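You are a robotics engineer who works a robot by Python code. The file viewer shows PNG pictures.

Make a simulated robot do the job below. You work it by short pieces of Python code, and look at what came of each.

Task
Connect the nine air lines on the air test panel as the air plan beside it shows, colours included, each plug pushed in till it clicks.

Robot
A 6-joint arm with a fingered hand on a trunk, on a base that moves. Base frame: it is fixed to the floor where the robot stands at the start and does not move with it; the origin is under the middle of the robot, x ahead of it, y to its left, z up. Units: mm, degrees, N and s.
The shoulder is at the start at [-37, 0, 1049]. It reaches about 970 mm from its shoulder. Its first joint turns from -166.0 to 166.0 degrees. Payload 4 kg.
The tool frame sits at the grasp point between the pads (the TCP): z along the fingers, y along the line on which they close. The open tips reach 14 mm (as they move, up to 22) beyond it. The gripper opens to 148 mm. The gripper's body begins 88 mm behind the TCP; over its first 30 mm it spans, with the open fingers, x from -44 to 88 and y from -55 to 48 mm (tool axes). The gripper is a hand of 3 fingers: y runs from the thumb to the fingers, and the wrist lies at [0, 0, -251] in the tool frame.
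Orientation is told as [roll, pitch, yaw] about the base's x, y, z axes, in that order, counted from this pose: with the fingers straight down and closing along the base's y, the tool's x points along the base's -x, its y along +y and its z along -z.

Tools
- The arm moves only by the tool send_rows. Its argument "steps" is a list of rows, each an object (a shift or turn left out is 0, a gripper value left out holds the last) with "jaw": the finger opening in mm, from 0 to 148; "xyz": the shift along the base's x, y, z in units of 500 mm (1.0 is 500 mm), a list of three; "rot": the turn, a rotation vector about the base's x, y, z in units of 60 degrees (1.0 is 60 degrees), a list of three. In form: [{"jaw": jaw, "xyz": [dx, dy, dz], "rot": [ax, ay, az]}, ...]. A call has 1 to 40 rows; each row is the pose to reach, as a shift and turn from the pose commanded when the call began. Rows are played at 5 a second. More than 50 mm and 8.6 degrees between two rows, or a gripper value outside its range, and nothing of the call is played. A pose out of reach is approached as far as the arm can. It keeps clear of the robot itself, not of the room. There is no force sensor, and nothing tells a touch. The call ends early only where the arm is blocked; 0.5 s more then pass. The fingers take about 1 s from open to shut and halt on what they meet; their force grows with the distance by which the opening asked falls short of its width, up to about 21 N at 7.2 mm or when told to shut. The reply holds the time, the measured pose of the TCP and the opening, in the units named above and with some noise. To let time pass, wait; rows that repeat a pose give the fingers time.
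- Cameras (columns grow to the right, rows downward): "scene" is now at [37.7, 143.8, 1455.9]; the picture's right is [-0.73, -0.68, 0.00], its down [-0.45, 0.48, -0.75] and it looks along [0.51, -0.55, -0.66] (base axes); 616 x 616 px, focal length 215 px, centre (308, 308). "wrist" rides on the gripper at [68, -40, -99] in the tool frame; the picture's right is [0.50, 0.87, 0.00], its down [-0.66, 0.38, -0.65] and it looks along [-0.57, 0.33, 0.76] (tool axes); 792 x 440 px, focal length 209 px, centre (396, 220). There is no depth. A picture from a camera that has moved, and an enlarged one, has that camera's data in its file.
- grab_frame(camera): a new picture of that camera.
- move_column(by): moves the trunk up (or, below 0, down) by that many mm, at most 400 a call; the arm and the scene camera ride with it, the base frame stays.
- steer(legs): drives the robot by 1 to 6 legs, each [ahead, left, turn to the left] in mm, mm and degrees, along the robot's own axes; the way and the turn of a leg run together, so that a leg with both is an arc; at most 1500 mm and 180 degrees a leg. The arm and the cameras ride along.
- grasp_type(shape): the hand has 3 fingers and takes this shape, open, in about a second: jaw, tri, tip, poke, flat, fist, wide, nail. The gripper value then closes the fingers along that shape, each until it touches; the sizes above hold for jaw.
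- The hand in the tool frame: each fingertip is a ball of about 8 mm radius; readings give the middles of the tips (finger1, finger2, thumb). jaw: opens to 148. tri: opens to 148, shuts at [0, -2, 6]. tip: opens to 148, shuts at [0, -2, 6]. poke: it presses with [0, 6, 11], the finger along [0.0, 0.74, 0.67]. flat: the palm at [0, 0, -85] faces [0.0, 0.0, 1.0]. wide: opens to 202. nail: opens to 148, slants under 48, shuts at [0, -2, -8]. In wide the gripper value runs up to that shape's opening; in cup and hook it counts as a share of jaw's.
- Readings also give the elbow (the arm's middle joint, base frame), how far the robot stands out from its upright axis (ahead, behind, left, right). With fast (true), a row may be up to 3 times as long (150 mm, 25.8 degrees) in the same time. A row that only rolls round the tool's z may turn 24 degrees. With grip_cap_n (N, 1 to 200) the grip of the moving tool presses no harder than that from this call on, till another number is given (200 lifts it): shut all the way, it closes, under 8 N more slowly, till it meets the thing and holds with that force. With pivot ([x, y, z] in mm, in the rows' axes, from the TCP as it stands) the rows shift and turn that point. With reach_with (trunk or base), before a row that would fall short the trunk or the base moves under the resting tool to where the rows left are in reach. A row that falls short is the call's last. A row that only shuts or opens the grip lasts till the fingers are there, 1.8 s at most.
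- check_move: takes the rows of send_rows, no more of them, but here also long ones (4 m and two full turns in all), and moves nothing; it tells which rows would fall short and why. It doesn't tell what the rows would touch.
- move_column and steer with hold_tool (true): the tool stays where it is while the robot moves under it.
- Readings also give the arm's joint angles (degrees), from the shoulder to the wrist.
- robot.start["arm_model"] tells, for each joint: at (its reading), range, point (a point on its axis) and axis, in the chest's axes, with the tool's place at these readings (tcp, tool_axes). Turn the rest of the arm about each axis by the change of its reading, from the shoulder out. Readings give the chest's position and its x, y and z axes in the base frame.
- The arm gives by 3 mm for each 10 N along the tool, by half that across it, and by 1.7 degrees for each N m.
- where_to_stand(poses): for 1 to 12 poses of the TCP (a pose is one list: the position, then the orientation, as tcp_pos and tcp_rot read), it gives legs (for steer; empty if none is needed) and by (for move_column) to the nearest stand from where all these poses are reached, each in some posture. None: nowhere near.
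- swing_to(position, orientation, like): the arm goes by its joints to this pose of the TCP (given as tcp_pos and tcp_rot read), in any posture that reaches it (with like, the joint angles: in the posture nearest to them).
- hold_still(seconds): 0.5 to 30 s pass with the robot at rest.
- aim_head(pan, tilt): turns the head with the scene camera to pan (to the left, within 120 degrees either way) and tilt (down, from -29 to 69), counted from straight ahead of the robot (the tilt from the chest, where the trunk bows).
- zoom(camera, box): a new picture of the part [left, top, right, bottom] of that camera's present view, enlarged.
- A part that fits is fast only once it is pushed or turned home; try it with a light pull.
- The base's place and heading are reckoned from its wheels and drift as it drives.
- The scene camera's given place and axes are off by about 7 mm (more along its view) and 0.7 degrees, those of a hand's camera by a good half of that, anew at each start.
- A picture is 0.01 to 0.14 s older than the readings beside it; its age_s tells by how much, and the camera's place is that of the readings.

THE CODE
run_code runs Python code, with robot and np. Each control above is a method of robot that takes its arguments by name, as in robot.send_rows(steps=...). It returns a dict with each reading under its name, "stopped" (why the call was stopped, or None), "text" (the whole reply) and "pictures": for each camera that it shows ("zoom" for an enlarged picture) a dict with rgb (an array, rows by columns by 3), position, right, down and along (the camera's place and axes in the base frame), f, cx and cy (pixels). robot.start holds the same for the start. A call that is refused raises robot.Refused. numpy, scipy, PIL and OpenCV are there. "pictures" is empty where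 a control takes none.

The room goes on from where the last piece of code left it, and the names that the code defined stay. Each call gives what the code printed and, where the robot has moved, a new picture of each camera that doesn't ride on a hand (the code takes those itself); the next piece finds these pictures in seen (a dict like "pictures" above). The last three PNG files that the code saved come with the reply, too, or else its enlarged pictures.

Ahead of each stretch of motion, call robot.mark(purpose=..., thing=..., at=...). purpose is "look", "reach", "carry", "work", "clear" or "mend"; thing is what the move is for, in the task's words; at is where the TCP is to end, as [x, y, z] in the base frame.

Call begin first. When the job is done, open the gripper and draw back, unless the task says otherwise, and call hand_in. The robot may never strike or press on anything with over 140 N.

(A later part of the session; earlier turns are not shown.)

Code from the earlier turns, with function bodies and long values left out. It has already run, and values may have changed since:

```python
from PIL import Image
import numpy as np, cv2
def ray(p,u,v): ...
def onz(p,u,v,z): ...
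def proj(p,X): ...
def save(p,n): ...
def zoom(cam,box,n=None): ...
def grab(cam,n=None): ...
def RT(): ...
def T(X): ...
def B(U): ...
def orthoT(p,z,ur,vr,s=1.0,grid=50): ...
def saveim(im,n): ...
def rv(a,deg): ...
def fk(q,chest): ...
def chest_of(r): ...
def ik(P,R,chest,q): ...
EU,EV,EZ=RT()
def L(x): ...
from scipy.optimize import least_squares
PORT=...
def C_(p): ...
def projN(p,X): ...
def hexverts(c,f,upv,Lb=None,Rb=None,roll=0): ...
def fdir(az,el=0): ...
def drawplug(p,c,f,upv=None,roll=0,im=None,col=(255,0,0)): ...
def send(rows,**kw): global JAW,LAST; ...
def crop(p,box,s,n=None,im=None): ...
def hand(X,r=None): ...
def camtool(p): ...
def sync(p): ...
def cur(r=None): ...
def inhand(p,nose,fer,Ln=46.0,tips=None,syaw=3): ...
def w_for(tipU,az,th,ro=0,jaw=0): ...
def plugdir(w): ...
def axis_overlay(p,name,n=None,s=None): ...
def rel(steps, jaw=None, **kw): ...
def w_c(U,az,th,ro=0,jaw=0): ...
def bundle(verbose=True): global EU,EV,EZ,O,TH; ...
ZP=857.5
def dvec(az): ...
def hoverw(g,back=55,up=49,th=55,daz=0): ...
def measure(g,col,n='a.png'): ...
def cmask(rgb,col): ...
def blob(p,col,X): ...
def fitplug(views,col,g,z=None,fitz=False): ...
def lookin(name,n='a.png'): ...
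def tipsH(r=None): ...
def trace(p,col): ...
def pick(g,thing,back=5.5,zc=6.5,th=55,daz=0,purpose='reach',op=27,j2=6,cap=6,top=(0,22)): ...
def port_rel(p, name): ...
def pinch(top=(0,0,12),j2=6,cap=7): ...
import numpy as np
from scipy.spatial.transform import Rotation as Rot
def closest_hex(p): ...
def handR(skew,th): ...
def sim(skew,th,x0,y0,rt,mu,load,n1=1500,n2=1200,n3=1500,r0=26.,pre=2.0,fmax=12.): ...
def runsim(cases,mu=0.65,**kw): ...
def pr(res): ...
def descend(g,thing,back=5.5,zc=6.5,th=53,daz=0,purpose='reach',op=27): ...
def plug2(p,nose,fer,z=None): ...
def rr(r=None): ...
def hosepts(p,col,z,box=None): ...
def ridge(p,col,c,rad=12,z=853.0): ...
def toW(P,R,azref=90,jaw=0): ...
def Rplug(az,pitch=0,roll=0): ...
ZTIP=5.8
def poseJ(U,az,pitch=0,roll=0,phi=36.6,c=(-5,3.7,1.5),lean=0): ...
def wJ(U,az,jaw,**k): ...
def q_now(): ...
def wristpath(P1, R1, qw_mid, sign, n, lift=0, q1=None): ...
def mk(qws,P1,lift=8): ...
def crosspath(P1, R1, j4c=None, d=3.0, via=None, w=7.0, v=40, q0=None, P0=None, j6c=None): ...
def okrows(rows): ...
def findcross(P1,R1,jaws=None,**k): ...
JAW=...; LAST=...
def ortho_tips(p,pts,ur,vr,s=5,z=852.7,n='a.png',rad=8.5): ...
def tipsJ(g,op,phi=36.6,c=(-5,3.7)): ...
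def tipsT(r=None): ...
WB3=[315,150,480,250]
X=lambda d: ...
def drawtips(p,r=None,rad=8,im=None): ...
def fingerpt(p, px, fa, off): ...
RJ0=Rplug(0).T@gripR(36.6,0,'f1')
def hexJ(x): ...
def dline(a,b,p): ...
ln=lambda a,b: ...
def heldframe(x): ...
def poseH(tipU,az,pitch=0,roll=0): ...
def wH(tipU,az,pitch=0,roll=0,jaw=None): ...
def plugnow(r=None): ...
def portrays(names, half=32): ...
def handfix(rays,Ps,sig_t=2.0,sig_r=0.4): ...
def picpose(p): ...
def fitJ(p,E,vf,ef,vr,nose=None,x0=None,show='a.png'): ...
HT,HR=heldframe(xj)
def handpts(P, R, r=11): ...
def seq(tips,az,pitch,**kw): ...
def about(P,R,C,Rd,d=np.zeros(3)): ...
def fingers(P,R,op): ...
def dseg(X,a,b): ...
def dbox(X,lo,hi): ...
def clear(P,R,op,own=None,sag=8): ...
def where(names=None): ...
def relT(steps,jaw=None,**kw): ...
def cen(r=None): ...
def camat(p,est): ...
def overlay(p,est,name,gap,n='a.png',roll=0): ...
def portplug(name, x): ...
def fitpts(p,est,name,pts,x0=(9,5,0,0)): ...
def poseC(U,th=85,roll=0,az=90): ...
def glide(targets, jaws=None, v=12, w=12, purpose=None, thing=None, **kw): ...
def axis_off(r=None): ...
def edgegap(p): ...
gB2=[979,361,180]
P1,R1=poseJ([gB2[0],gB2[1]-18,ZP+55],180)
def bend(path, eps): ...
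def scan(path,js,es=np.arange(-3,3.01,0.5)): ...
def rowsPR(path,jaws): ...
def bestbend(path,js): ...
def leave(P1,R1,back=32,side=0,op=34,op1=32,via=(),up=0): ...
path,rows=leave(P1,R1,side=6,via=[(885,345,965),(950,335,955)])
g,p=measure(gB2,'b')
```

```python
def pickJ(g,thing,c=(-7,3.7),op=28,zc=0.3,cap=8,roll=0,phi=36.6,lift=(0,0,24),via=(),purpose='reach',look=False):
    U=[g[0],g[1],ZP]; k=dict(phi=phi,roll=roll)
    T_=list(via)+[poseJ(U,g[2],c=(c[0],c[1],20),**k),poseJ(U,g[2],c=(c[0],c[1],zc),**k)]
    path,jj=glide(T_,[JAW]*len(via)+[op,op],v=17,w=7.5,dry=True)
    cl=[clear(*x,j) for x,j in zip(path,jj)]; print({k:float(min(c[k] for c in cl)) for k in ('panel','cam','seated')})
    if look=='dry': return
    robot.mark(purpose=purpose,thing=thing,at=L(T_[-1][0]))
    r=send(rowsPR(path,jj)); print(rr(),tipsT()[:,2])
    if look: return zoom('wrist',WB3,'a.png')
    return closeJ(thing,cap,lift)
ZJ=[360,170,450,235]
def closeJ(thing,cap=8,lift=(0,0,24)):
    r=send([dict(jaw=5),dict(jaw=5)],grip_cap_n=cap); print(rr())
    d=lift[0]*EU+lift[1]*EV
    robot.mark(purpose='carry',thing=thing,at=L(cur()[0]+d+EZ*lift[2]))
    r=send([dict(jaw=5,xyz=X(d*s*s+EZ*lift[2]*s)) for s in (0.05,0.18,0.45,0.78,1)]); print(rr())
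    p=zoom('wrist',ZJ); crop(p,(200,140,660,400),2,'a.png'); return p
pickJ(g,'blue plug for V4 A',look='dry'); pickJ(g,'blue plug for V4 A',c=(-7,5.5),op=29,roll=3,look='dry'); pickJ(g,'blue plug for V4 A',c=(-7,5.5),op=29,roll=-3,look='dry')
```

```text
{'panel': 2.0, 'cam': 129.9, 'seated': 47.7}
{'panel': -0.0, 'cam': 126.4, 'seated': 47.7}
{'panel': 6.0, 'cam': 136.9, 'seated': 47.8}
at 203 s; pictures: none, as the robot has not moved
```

```python
pz=pickJ(g,'blue plug for V4 A',c=(-7,4.5),op=28,roll=-1,lift=(0,-6,26)); W=grab('wrist','b.png')
```

```text
{'panel': 3.6, 'cam': 132.5, 'seated': 47.7}
stop None t 204.6 w [988.2 360.7 860.3 218.4  -0.5  -0.9] op 27.3 tips [[18.9, 11.3, 6.8], [-19.2, 10.9, 6.3], [0.1, -21.9, 5.7]] q [26, 54, 0, 74, 4, 47, -77]
('r', array([22. , 22.1, 21.9]), 'z', array([6.8, 6.3, 5.7]), 'op', 27.3) [858.8 859.9 859.9]
stop None t 205.5 w [987.5 360.  858.4 218.4  -0.6  -1. ] op 19.9 tips [[12.4, 3.7, 4.0], [-15.2, 7.7, 5.0], [-0.5, -13.7, 4.3]] q [26, 54, 0, 74, 4, 46, -77]
('r', array([12.9, 17. , 13.7]), 'z', array([4. , 5. , 4.3]), 'op', 19.9)
stop None t 206.9 w [988.7 355.2 883.7 218.4  -0.5  -1. ] op 16.3 tips [[10.8, 3.9, 4.1], [-13.1, 7.3, 4.3], [0.2, -12.0, 4.0]] q [26, 51, 0, 76, 4, 48, -77]
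('r', array([11.5, 15. , 12. ]), 'z', array([4.1, 4.3, 4. ]), 'op', 16.3)
at 207 s; pictures: scene, a.png, b.png
```

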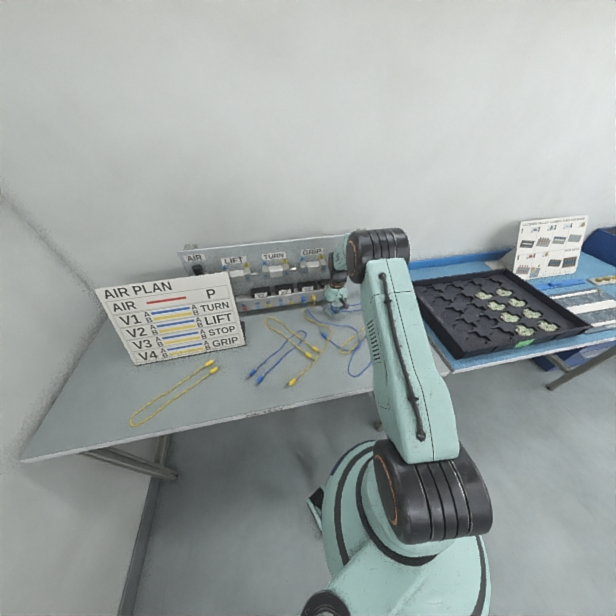

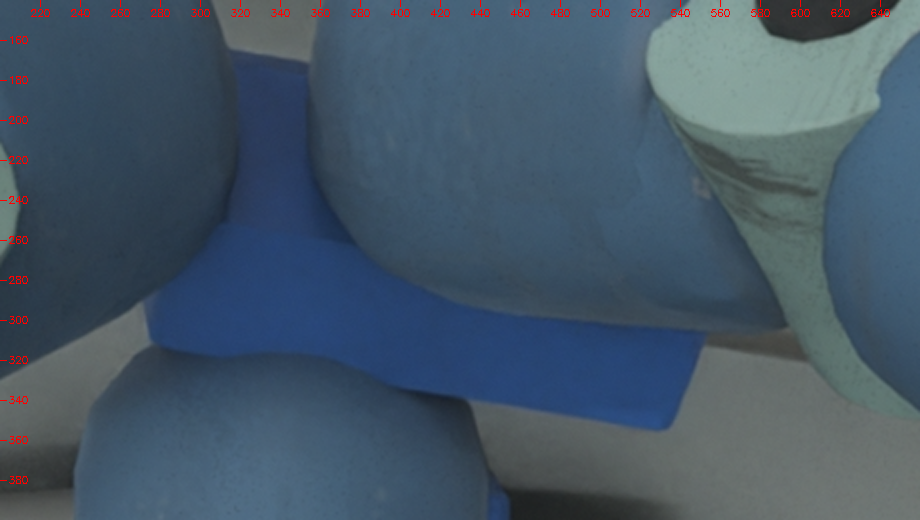

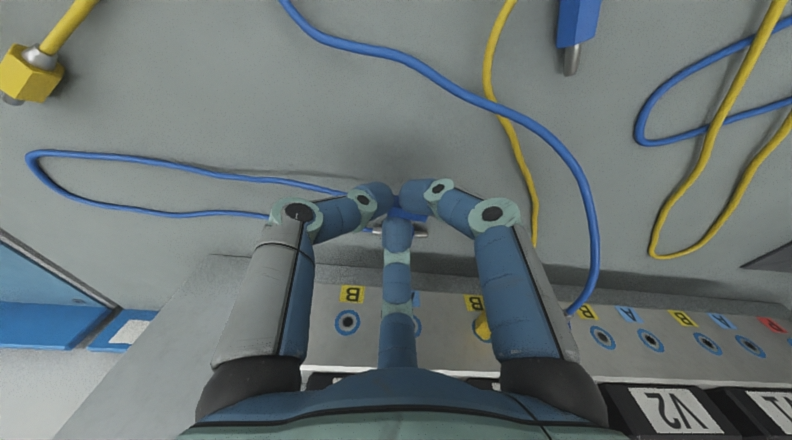

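```python
def carry(name,thing,via=(),stand=17,az=85,pitch=12.5,v=32,w=7.3,dry=False):
    pt=PORT[name]; fa=RT()@Rplug(az,pitch)[:,0]
    T_=list(via)+[poseH(pt-stand*fa,az,pitch)]
    path,jj=glide(T_,v=v,w=w,dry=True); cl=[clear(*x,8) for x in path]
    q=q_now(); ch=chest_of(LAST); Q=[]
    for x in path: q,ok=ik(*x,ch,q); Q.append(q if ok else q*np.nan)
    Q=np.array(Q)
    print(len(path),'rows',{k:float(min(c[k] for c in cl)) for k in ('panel','cam','seated','table')},'tip v max',max(T(x[0]+x[1]@HT)[1] for x in path).round(0),'q',Q.min(0).round(0),Q.max(0).round(0))
    rows=rowsPR(path,JAW)
    if dry or not okrows(rows): print(robot.check_move(steps=rows)['text'][:300]); return
    robot.mark(purpose='carry',thing=thing,at=L(T_[-1][0])); send(rows); print(rr())
    p=zoom('wrist',ZJ); crop(p,(200,140,660,400),2,'a.png'); grab('wrist','b.png'); return p
def poseHc(U,az,pitch=0,roll=0):
    # like poseH, but U is the place of the plug's middle
    return poseH(np.array(U,float)+28*(RT()@Rplug(az,pitch)[:,0]),az,pitch,roll)
LAST.pop('est',None)
pz=carry('V4A','blue plug for V4 A',via=[poseHc([966,352,903],135,5)])
```

```text
15 rows {'panel': 15.9, 'cam': 69.8, 'seated': 19.0, 'table': 27.1} tip v max 405.0 q [ 24.  44.  76.   3.  34. -73.] [27. 50. 85.  9. 48. 20.]
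stop None t 210.4 w [959.2 363.  916.3 124.2   9.7  -8.1] op 15.9 tips [[10.9, 3.6, 4.8], [-13.1, 7.3, 4.3], [0.2, -12.0, 4.0]] q [24, 44, 0, 85, 3, 34, 20]
('r', array([11.5, 15. , 12. ]), 'z', array([4.8, 4.3, 4. ]), 'op', 15.9)
at 210 s; pictures: scene, a.png, b.png
```

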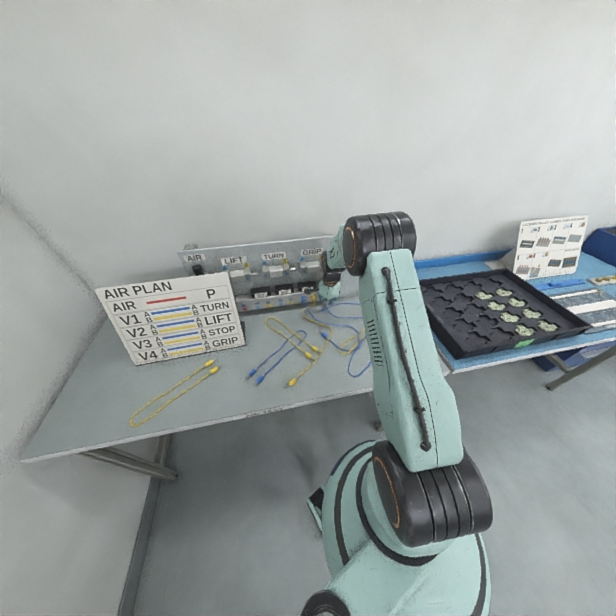

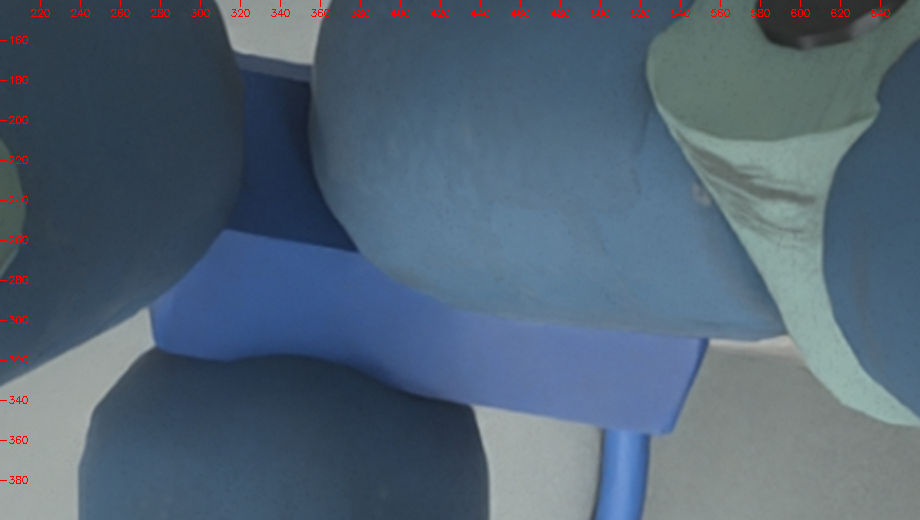

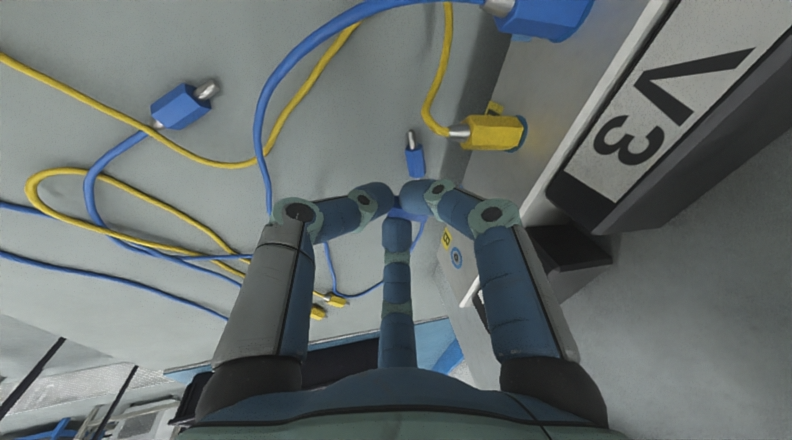

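```python
XJ=fitJ(pz,[[(317,165),(355,172)],[(322,175),(354,181)],[(313,254),(378,266)],[(440,342),(530,356.5)]],(536,357.5),(554,310),(278,317),nose=(598,317),show='c.png')
HT,HR=heldframe(XJ); est=where(['V4B']); print(plugnow())
def tipin(name,thing,az=85,pitch=13.5,raise_=4.7,dry=False):
    pt=PORT[name]; fa=RT()@Rplug(az,pitch)[:,0]
    tips=[pt+[0,0,-0.3]+s*fa for s in (-12,-6,-2.5,0,2,4)]
    side=np.tan(np.radians(90-az))*20
    tips+=[tips[-1]+np.array([side*a,4.0*b,raise_*a]) for a,b in ((0.2,0.4),(0.55,0.75),(0.85,0.95),(1,1))]
    path=[poseH(t,az,pitch) for t in tips]; print(clear(*path[-1],6))
    if dry: return
    robot.mark(purpose='work',thing=thing,at=L(path[-1][0]))
    send(rowsPR(path,JAW)); print(rr(),plugnow())
    p=zoom('wrist',ZJ,'a.png'); return p
tipin('V4A','',dry=True)
```

```text
[ 7.3 -2.1 -1.4 -4.3  0.3  2.5] cost 13.5 tip [35.2 -4.2 -1.3] sd [0.2 0.6 0.8]
V4B [-2.8  0.   1.5] 0.83 0.45
fix (table axes) [ 0.3 -0.7 -0.2] [ 0.  0. -0.] cost 0.1
(array([959.9, 403.5, 923.7]), np.float64(84.0), np.float64(12.8))
{'panel': np.float64(-1.6), 'cam': np.float64(47.1), 'seated': np.float64(24.9), 'own': None, 'table': np.float64(63.9)}
at 210 s; pictures: c.png
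```

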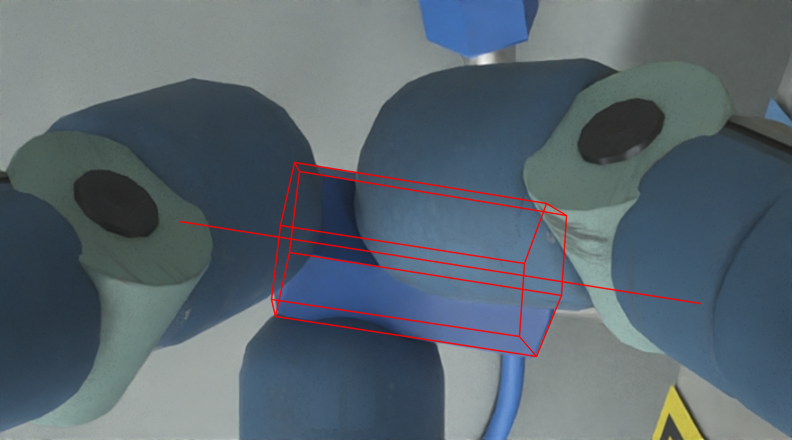

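```python
p=tipin('V4A','blue plug into V4 A',az=84.5,pitch=14)
im=np.dstack([pz['rgb'][...,2],p['rgb'][...,2],p['rgb'][...,2]]); crop(p,(200,140,720,400),1.8,'b.png',im=np.ascontiguousarray(im))
```

```text
{'panel': np.float64(-1.6), 'cam': np.float64(47.3), 'seated': np.float64(24.8), 'own': None, 'table': np.float64(63.6)}
stop None t 212.7 w [963.6 386.  922.5 124.8  10.   -8.5] op 16.2 tips [[10.9, 3.6, 4.8], [-14.0, 3.6, 5.0], [0.4, -13.3, 4.9]] q [24, 46, 0, 79, 3, 37, 19]
('r', array([11.5, 14.5, 13.3]), 'z', array([4.8, 5. , 4.9]), 'op', 16.2) (array([963.9, 426.8, 930.4]), np.float64(84.7), np.float64(13.4))
at 213 s; pictures: scene, a.png, b.png
```

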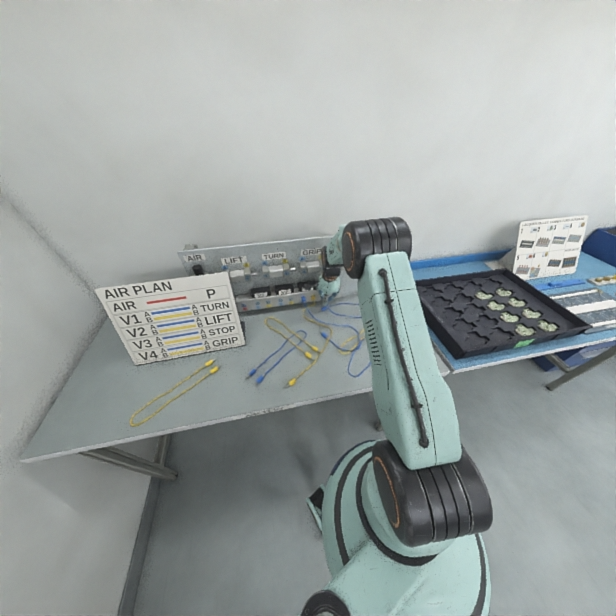

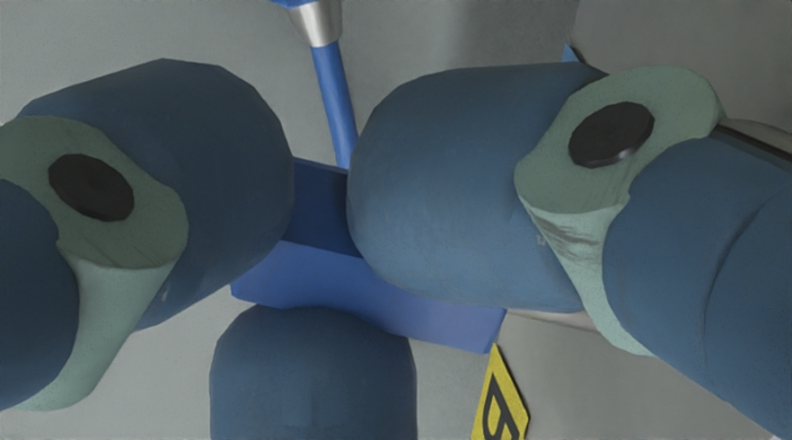

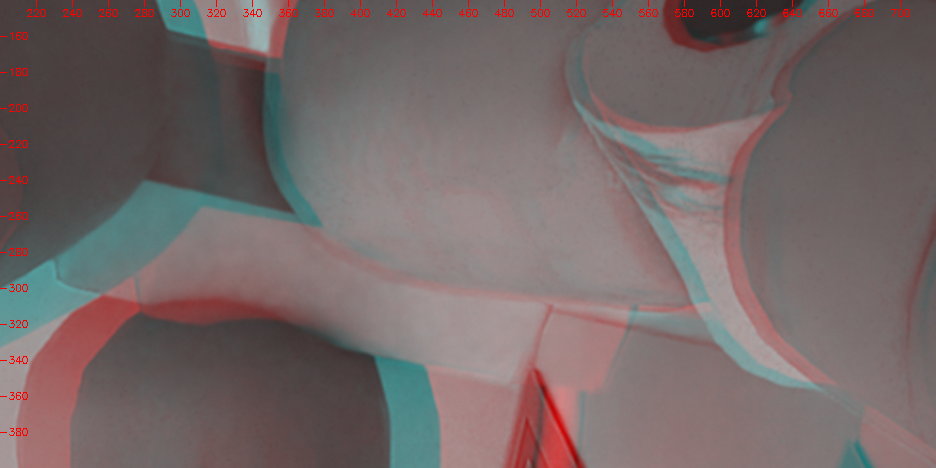

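```python
robot.mark(purpose='mend',thing='blue plug for V4 A',at=L(cur()[0]-7*EV-5*EZ))
r=relT([(-0.3,-4,-0.5),(-1.5,-7,-3.5),(-2.2,-7.5,-5.5)]); print(rr(),plugnow())
pzb=zoom('wrist',ZJ); crop(pzb,(200,140,700,420),1.9,'a.png'); W=grab('wrist','b.png')
S=grab('scene'); c=proj(C_(S),B([962,400,924])); p2=zoom('scene',[c[0]-25,c[1]-25,c[0]+25,c[1]+25],'c.png')
```

```text
stop None t 214.2 w [962.5 382.3 917.8 124.7  10.3  -8.7] op 15.5 tips [[10.2, 4.7, 5.0], [-11.1, 9.2, 5.4], [0.5, -11.0, 4.4]] q [24, 46, 0, 81, 3, 35, 20]
('r', array([11.2, 14.4, 11. ]), 'z', array([5. , 5.4, 4.4]), 'op', 15.5) (array([962.9, 423. , 925.9]), np.float64(84.5), np.float64(13.7))
at 214 s; pictures: scene, a.png, b.png, c.png
```

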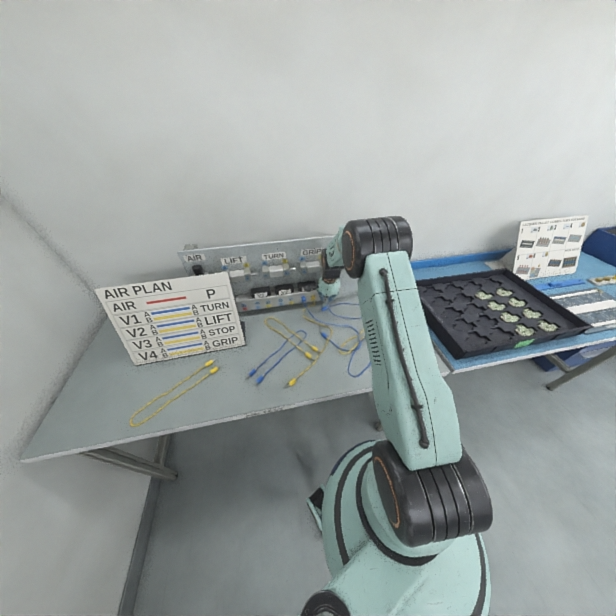

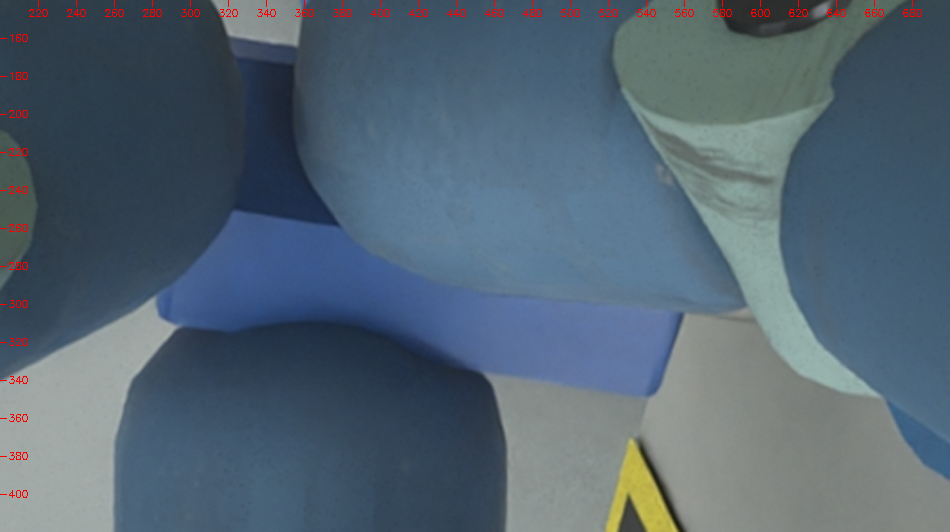

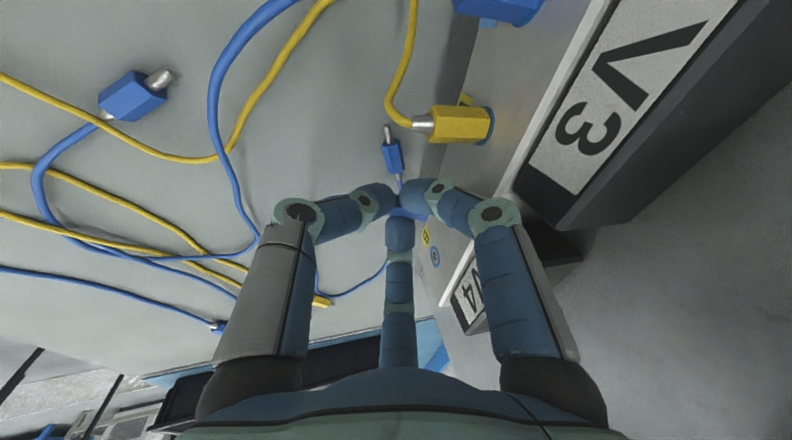

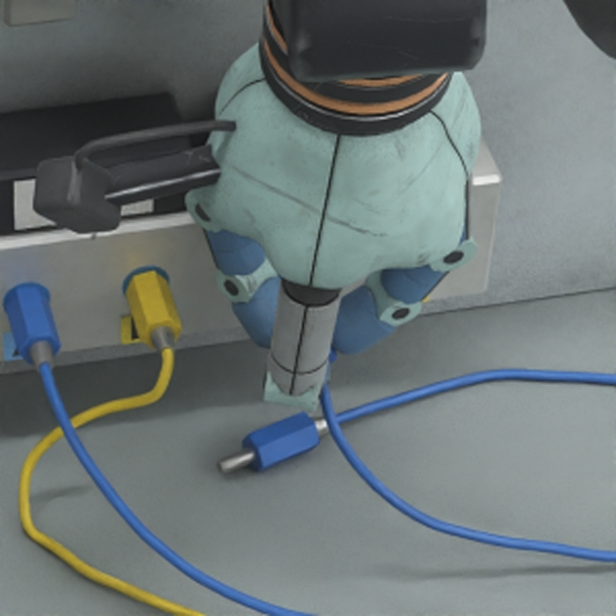

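```python
LAST.pop('est',None); P,R=cur(); Ctip=P+R@HT
Rd=lambda s:rv(EZ,2.5*s)@rv(EU,-4*s)
path=[about(P,R,Ctip,Rd(s),d*EV+0.4*s*EU+0.3*s*EZ) for s,d in ((0.4,0),(0.85,0.3),(1,1.3),(1,2.5),(1,3.5))]
print(clear(*path[-1],6))
robot.mark(purpose='work',thing='blue plug into V4 A',at=L(path[-1][0]))
r=send(rowsPR(path,JAW)); print(rr(),plugnow())
p=zoom('wrist',ZJ,'a.png')
im=np.dstack([pzb['rgb'][...,2],p['rgb'][...,2],p['rgb'][...,2]]); crop(p,(200,140,720,400),1.8,'b.png',im=np.ascontiguousarray(im)); W=grab('wrist','c.png')
```

```text
{'panel': np.float64(-0.9), 'cam': np.float64(47.6), 'seated': np.float64(22.6), 'own': None, 'table': np.float64(61.7)}
stop None t 215.7 w [962.1 383.3 919.5 127.5   6.8  -6.6] op 15.9 tips [[9.9, 3.3, 3.1], [-12.9, 6.2, 5.4], [0.6, -11.7, 4.0]] q [24, 48, 0, 76, 2, 42, 17]
('r', array([10.4, 14.3, 11.7]), 'z', array([3.1, 5.4, 4. ]), 'op', 15.9) (array([960.7, 424.4, 924.7]), np.float64(87.1), np.float64(9.7))
at 216 s; pictures: scene, a.png, b.png, c.png
```

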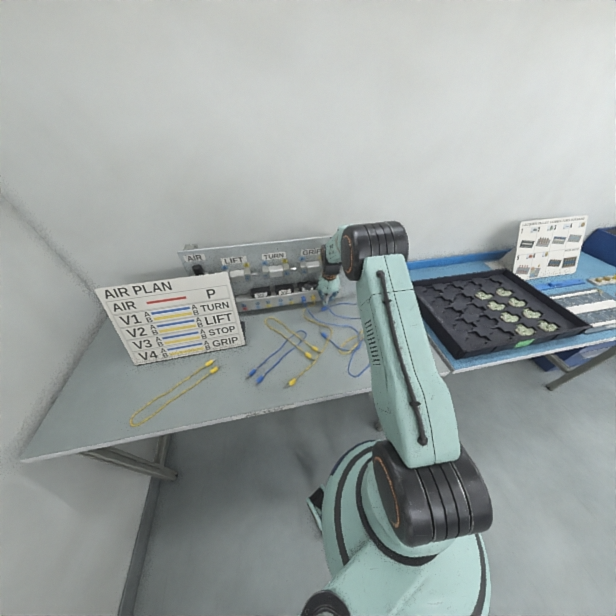

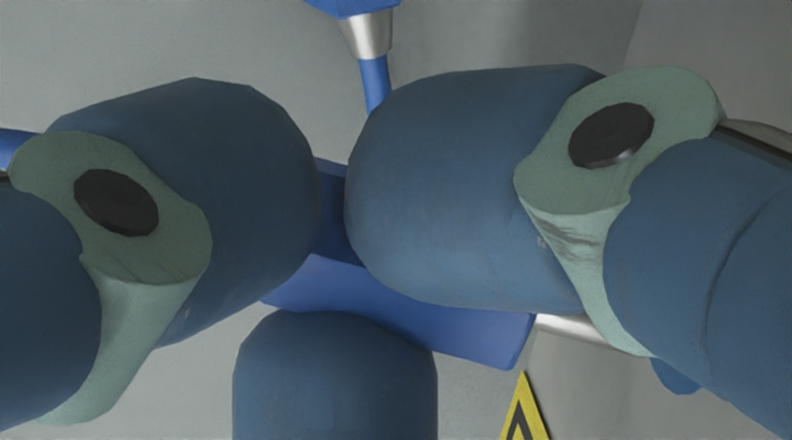

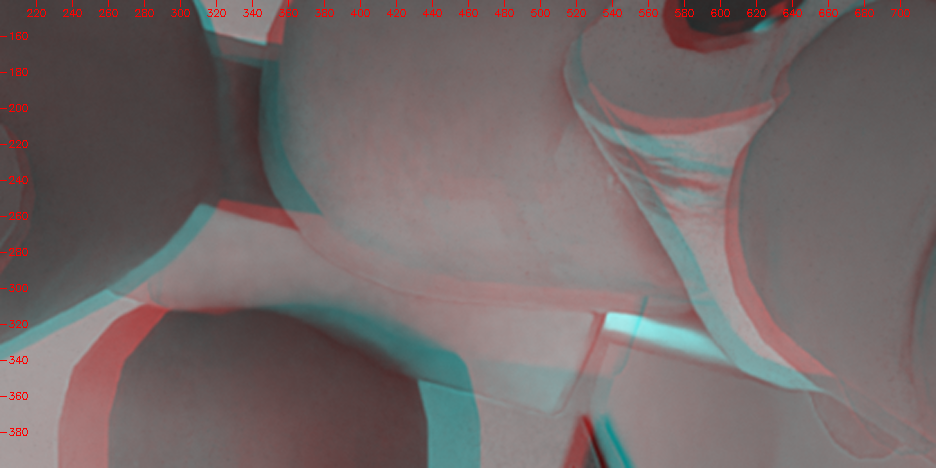

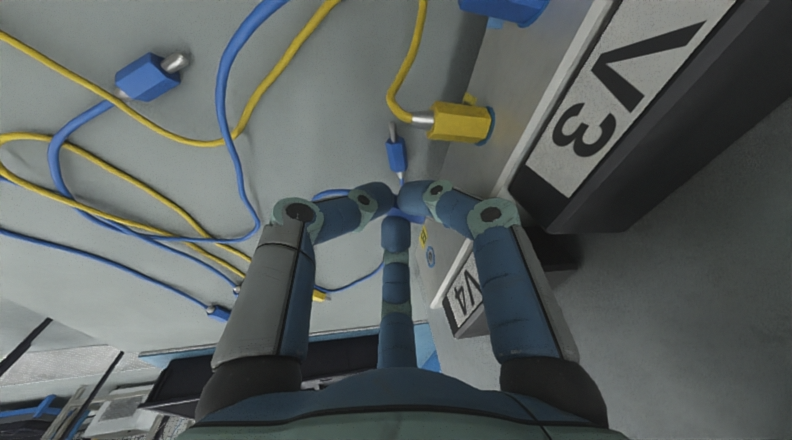

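```python
pa=zoom('wrist',[378,186,466,234]); crop(pa,(0,0,792,440),1.3,'a.png')
pb=zoom('wrist',[400,225,470,280]); save(pb,'b.png')
pc=zoom('wrist',[420,90,520,150]); save(pc,'c.png')
est=where(['V4B']); print(plugnow())
```

```text
V4B [-2.9  0.   2.3] 0.82 0.3
fix (table axes) [ 0.8 -1.1  0.4] [-0.  -0.  -0.1] cost 0.3
(array([962.4, 423.6, 925.6]), np.float64(87.0), np.float64(9.8))
at 216 s; pictures: a.png, b.png, c.png
```

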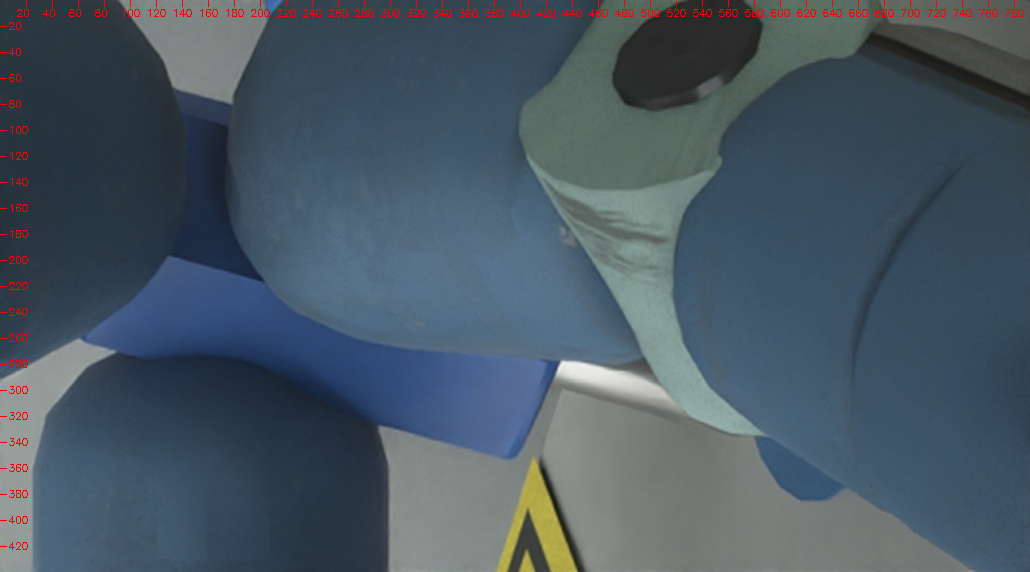

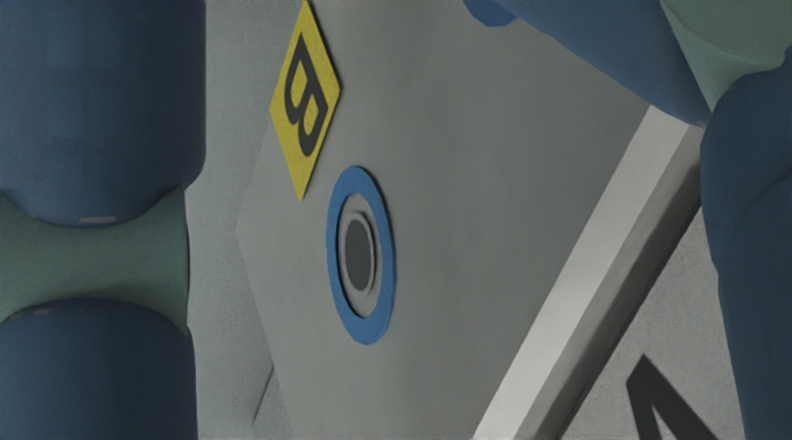

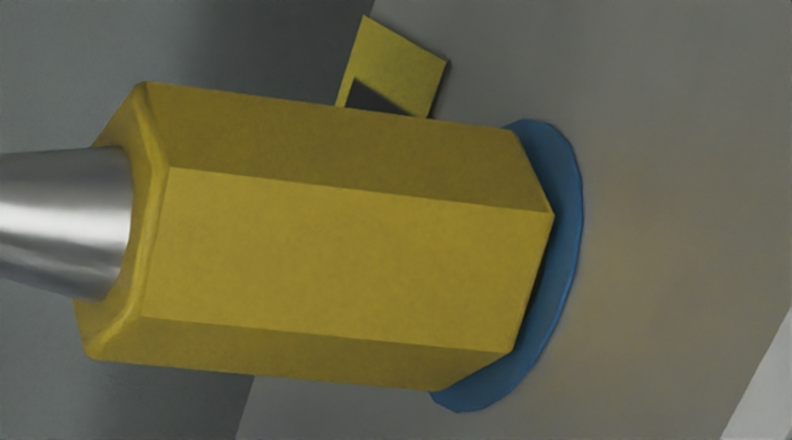

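```python
xj=fitJ(pa,[[(135,68),(176,80)],[(143,87),(175,96)],[(130,196),(203,216)],[(70,263),(115,274),(292,326),(388,352)]],(395,353.5),(429,278),(62,261),nose=(520,323),show='a.png')
HT2,HR2=heldframe(xj); P,R=est; f=RT()@R@HR2[:,0]
print('tip',T(P+R@HT2)-PORT['V4A'],'az',np.degrees(np.arctan2(f[1],f[0])),'pitch',np.degrees(np.arcsin(f[2])))
tJ=(np.array(LAST['fingertips'])-[0,0,ZTIP])@RJ0.T; Rp=Rot.from_euler('ZYX',[xj[3],-xj[4],0],degrees=True).as_matrix(); print((tJ-xj[:3])@Rp)
q=camat(pa,est); im=np.array(Image.open('a.png'))
a=np.radians(np.arange(0,361,10))
for rad in (8.8,3.4):
    ring=projN(q,B(PORT['V4A'])+rad*(np.outer(np.cos(a),EU)+np.outer(np.sin(a),EZ))); cv2.polylines(im,[np.round(ring).astype('i4')],True,(255,255,0),1,cv2.LINE_AA)
saveim(im,'a.png'); o,d=ray(q,*proj(q,B(PORT['V4A']))); print('line of sight',RT()@d)
```

```text
[ 6.6 -3.7 -3.  -6.2  8.7  6.1] cost 6.7 tip [34.1 -6.7  1.2] sd [0.1 0.6 0.8]
tip [2.4 0.2 1.8] az 85.13260860836014 pitch 18.21522035373535
[[ -0.   11.5   5.8]
 [ -4.3 -11.2   4.1]
 [-17.    7.    7.5]]
line of sight [ 0.6  0.4 -0.7]
at 216 s; pictures: a.png
```

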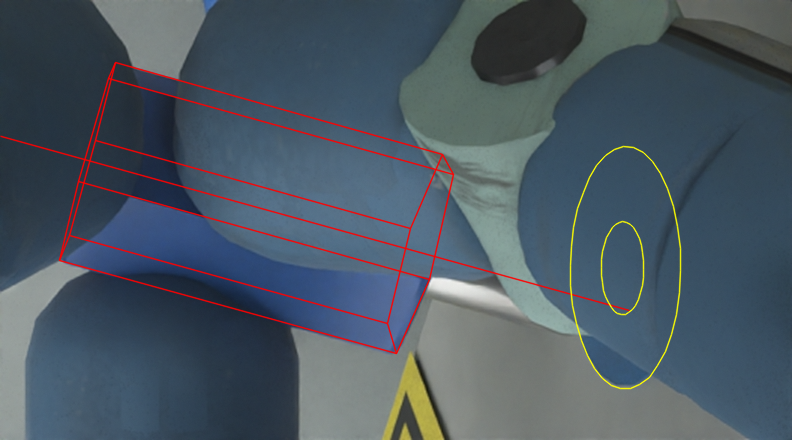

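```python
HT,HR=HT2,HR2
S=grab('scene'); c=proj(C_(S),B([1020,320,853])); p2=zoom('scene',[c[0]-45,c[1]-45,c[0]+45,c[1]+45])
saveim(orthoT(C_(p2),853,(840,1200),(180,440),2.5,grid=20),'a.png')
```

```text
at 216 s; pictures: a.png
```

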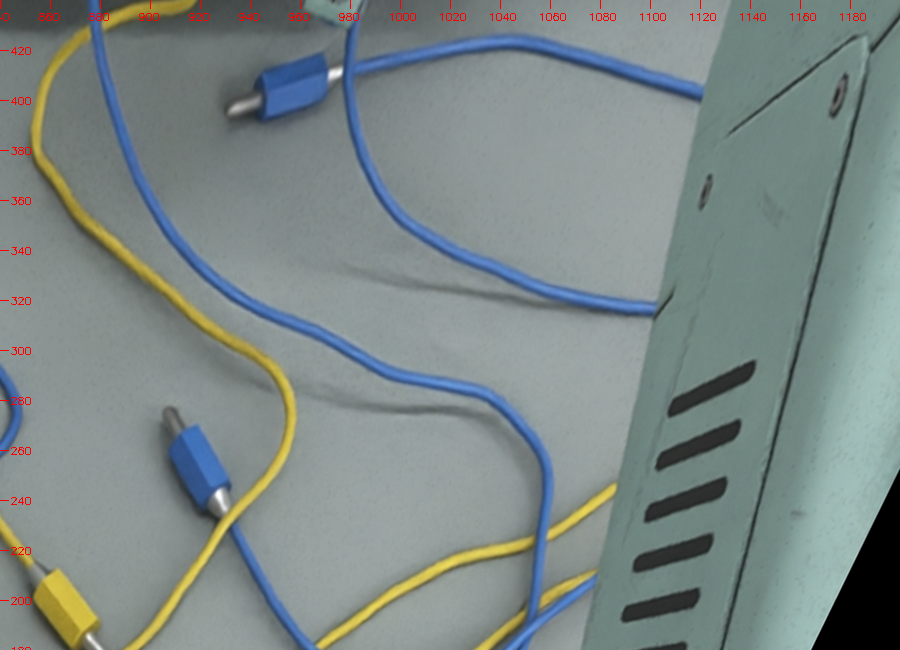

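```python
LAST.pop('est',None); P,R=cur(); U=[985,345,ZP]
r=glide([(P-14*EV-2*EZ,R),poseJ([978,352,ZP],108,c=(-7,3,28)),poseJ(U,118,c=(-7,3,3.5))],v=17,w=5,purpose='mend',thing='blue plug for V4 A'); print(rr())
def poseD(U,az,c=(-7,-3.7,1.5),**k): return poseJ(U,az,phi=83.4,c=c,**k)
P,R=cur()
path,jj=glide([(P,R),(P+EZ*18,R),poseD(U,122,c=(-7,-3.7,38))],[30,32,36],v=12,w=8,dry=True)
r=send([dict(jaw=28)]+rowsPR(path[1:],np.maximum(jj[1:],30)))
g,p=measure([985,345,120],'b'); W=grab('wrist','b.png')
```

```text
stop None t 217.9 w [994.5 336.7 865.4 154.7  -0.1  -0.2] op 16.0 tips [[9.5, 6.7, 3.5], [-12.4, 5.9, 4.2], [-0.4, -8.7, 1.0]] q [27, 52, 0, 77, 3, 46, -13]
('r', array([11.6, 13.7,  8.7]), 'z', array([3.5, 4.2, 1. ]), 'op', 16.0)
stop None t 221.0 w [999.7 342.3 892.4 205.3   0.    0.1] op 34.2 tips [[22.4, 12.8, 5.9], [-22.4, 13.1, 5.9], [0.0, -26.1, 6.4]] q [28, 50, 0, 77, 3, 49, -64]
plug [949.5 391.8 175.3 857.5] 1.11
at 222 s; pictures: scene, a.png, b.png
```

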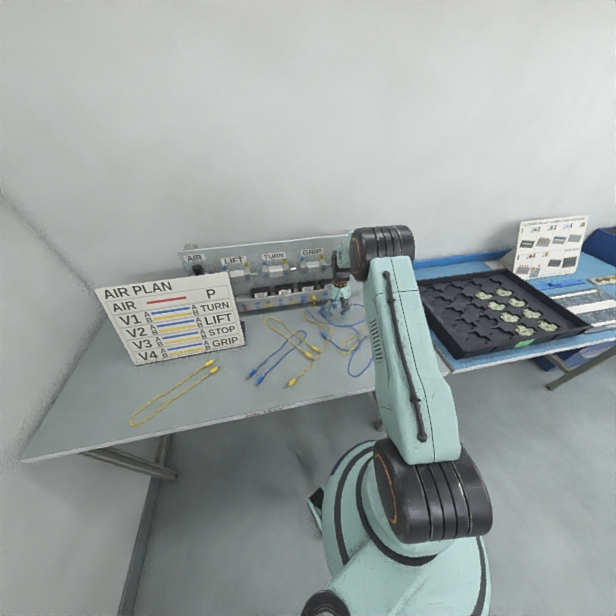

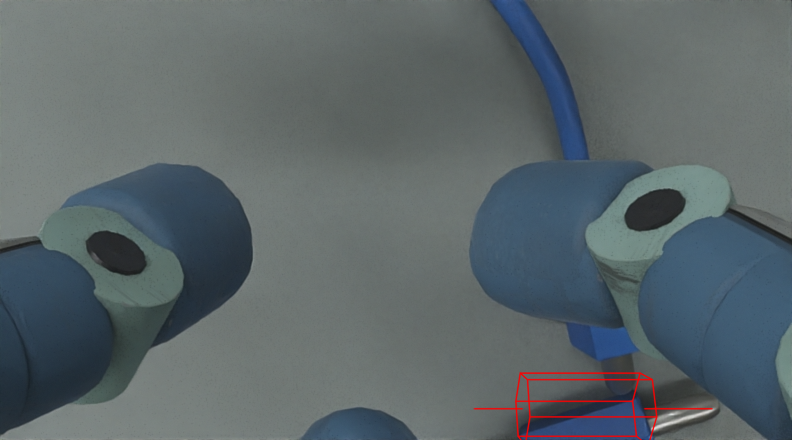

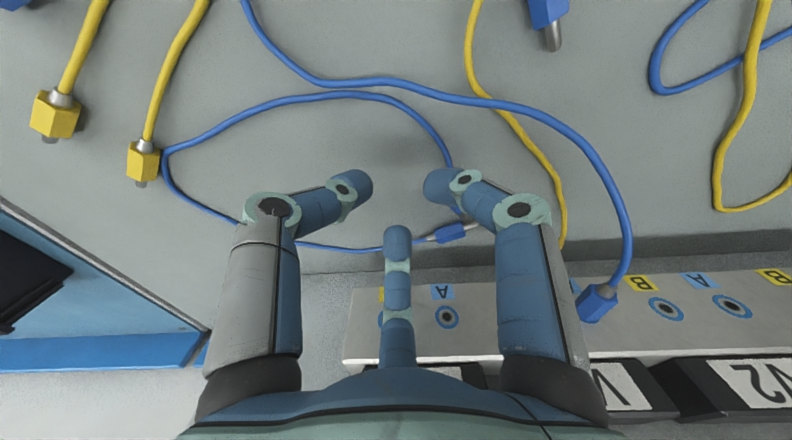

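```python
q=C_(p); print(T(onz(q,620,385,ZP)),T(onz(q,577,160,855)))
LAST.pop('est',None)
r=glide([poseD([958,356,ZP],98,c=(-12,-2,42))],38,v=20,w=7,purpose='mend',thing='blue plug for V4 A')
g,p=measure([957,362,98],'b'); W=grab('wrist','b.png')
def tipsD(g,op,c=(-7,-3.7)): return tipsJ(g,op,83.4,c)
def spots(g,p,mode='D',n='c.png',op=28,h=60):
    tf=tipsD if mode=='D' else (lambda g,op:tipsJ(g,op,36.6,(-7,3.7)))
    ortho_tips(p,[(t,(255,0,0)) for t in tf(g,op)]+[(t,(255,255,255)) for t in tf(g,12)],(g[0]-h*1.2,g[0]+h*1.2),(g[1]-h,g[1]+h),5,n=n)
spots(g,W)
```

```text
[942.7 386.  857.5] [954.6 337.  855. ]
stop None t 223.7 w [968.  348.  899.3 181.4   0.1   0. ] op 35.9 tips [[22.4, 12.8, 5.9], [-23.0, 12.9, 6.2], [-1.0, -27.2, 6.4]] q [24, 49, 0, 76, 3, 50, -37]
plug [942.1 347.4 108.1 857.5] 1.46
at 224 s; pictures: scene, a.png, b.png, c.png
```

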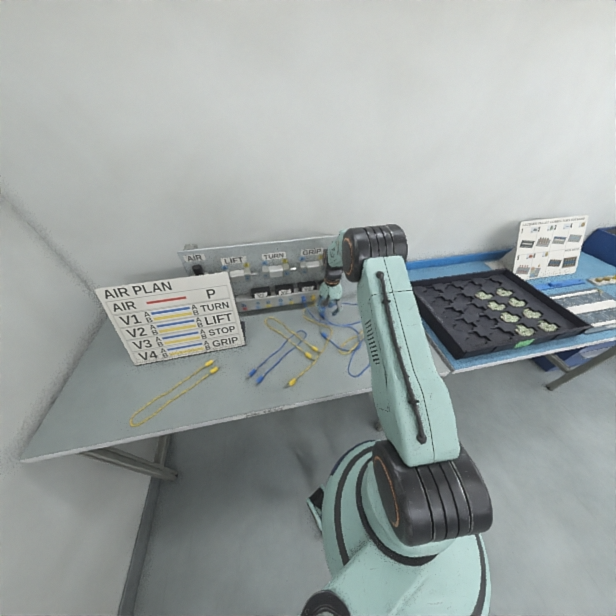

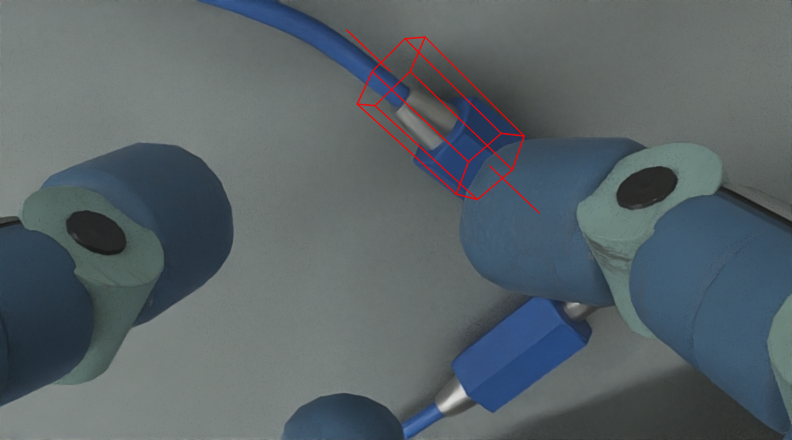

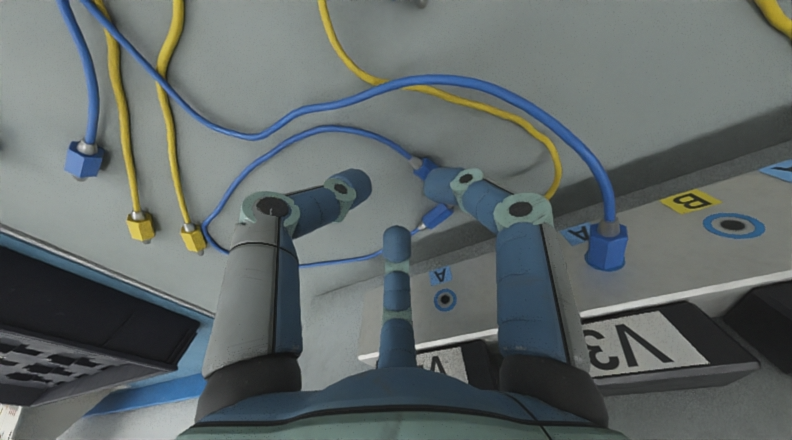

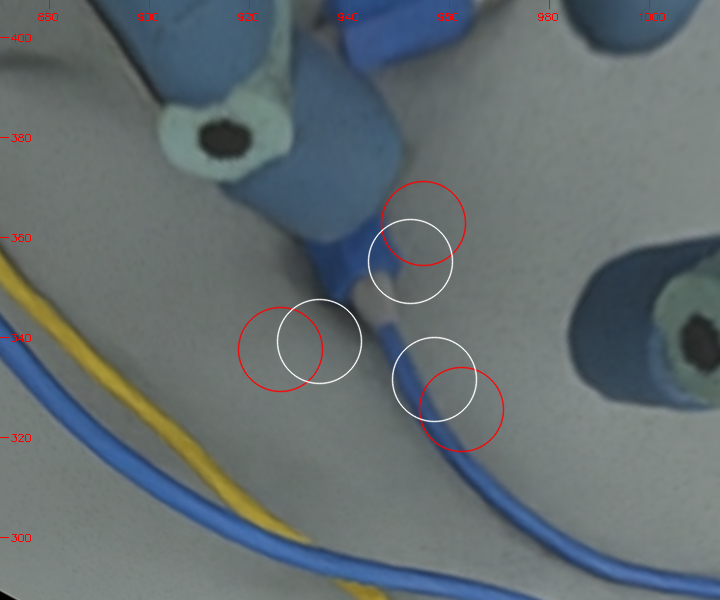

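```python
pr=zoom('wrist',[398,140,452,185]); crop(pr,(180,0,700,440),1.8,'a.png')
def fittable(p,pts,x0,ax=(),n='c.png'):
    # pts: corners seen; ax: (pixel, place along the axis from the body's middle)
    q=C_(p); pts=np.array(pts,float).reshape(-1,2)
    def res(x):
        c=B([x[0],x[1],ZP]); f=fdir(x[2]); V=projN(q,hexverts(c,f,EZ,roll=x[3])); D=V[None]-pts[:,None]
        r=list(D[np.arange(len(pts)),np.linalg.norm(D,axis=2).argmin(1)].ravel()) if len(pts) else []
        for px,s in ax: r+=list(proj(q,c+f*s)-px)
        return np.r_[r,x[3]/10]
    s=least_squares(res,[*x0[:3],0],loss='soft_l1',f_scale=2); print('plug',s.x,'res',np.abs(s.fun).max().round(1))
    saveim(drawplug(q,B([s.x[0],s.x[1],ZP]),fdir(s.x[2]),roll=s.x[3]),n); return s.x[:3]
S=grab('scene'); c=proj(C_(S),B([945,365,857])); p2=zoom('scene',[c[0]-20,c[1]-20,c[0]+20,c[1]+20],'b.png')
```

```text
at 224 s; pictures: a.png, b.png
```

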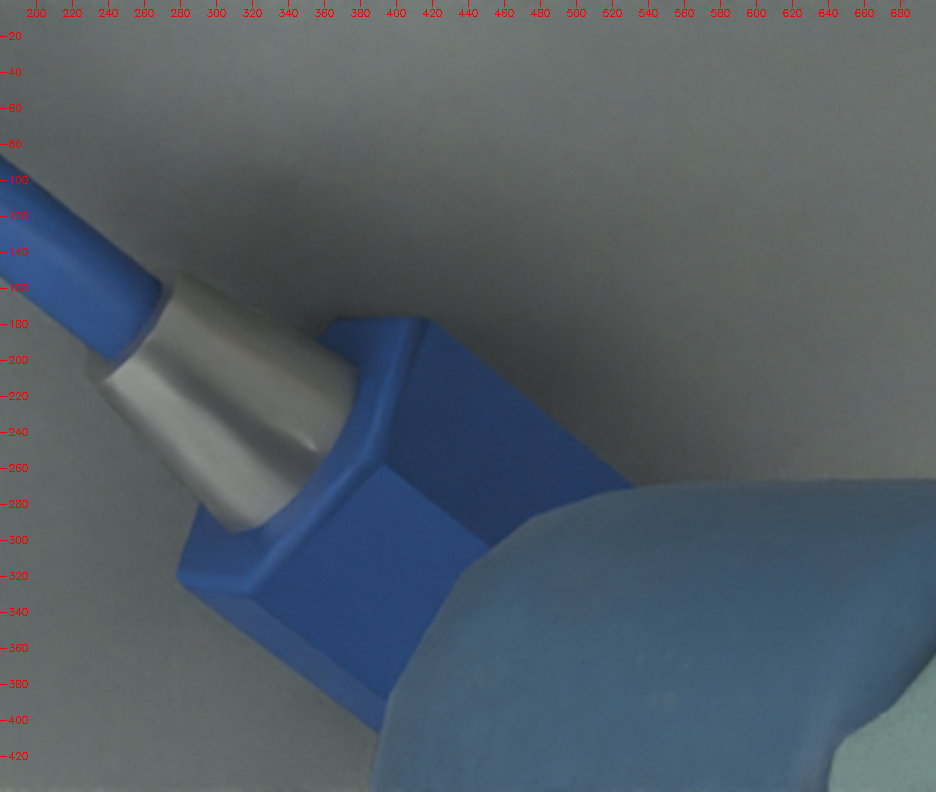

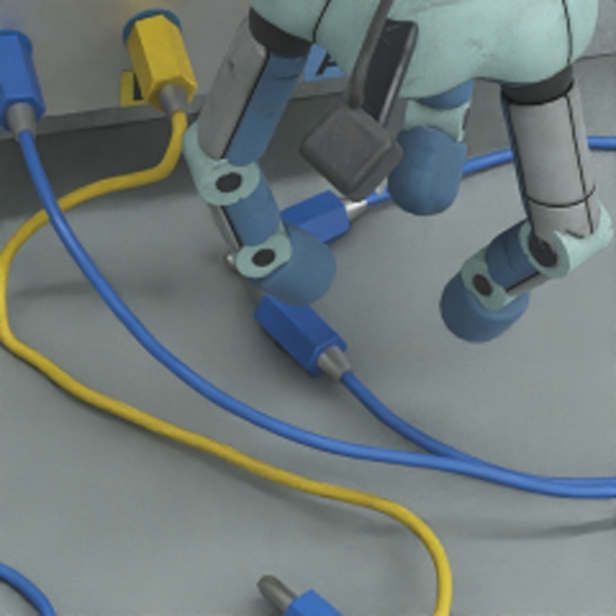

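```python
g=fittable(pr,[(416,176),(390,255),(318,330),(277,321),(366,176)],[938,357,116],ax=[((252,182),-22.5)])
gs,e=fitplug([C_(p2)],'b',g,z=ZP); print('head camera',gs,e)
def pickD(g,thing,c=(-7,-3.7),**k): return pickJ(g,thing,c=c,phi=83.4,**k)
sync(pr); pickD(g,'',look='dry')
```

```text
plug [937.8 360.9 112.8  -0.1] res 7.3
head camera [938.6 359.9 114.4 857.5] 0.87
{'panel': 2.9, 'cam': 128.5, 'seated': 28.2}
at 224 s; pictures: c.png
```

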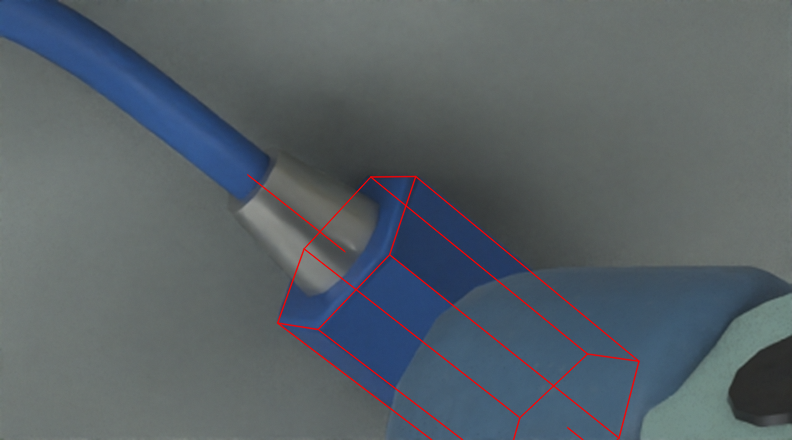

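```python
g=np.array([938,360.7,113.2])
p=pickD(g,'blue plug for V4 A',via=[poseD([g[0],g[1],ZP],g[2],c=(-8,-3.7,33))],look=True,op=29)
x,e=fitplug([C_(p)],'b',g[:3],z=ZP); print(x,e); print(tipsT())
```

```text
{'panel': 0.4, 'cam': 128.7, 'seated': 28.2}
stop None t 225.4 w [950.9 356.  859.1 196.6   0.2  -0.1] op 27.1 tips [[19.9, 11.2, 5.8], [-19.1, 11.4, 6.3], [0.3, -22.1, 6.1]] q [23, 54, 0, 73, 3, 48, -51]
('r', array([22.8, 22.2, 22.1]), 'z', array([5.8, 6.3, 6.1]), 'op', 27.1) [859.  858.4 858.5]
[937.8 361.5 112.4 857.5] 0.14
[[921.6 347.  859. ]
 [948.2 375.5 858.4]
 [959.2 338.4 858.5]]
at 225 s; pictures: scene, a.png
```

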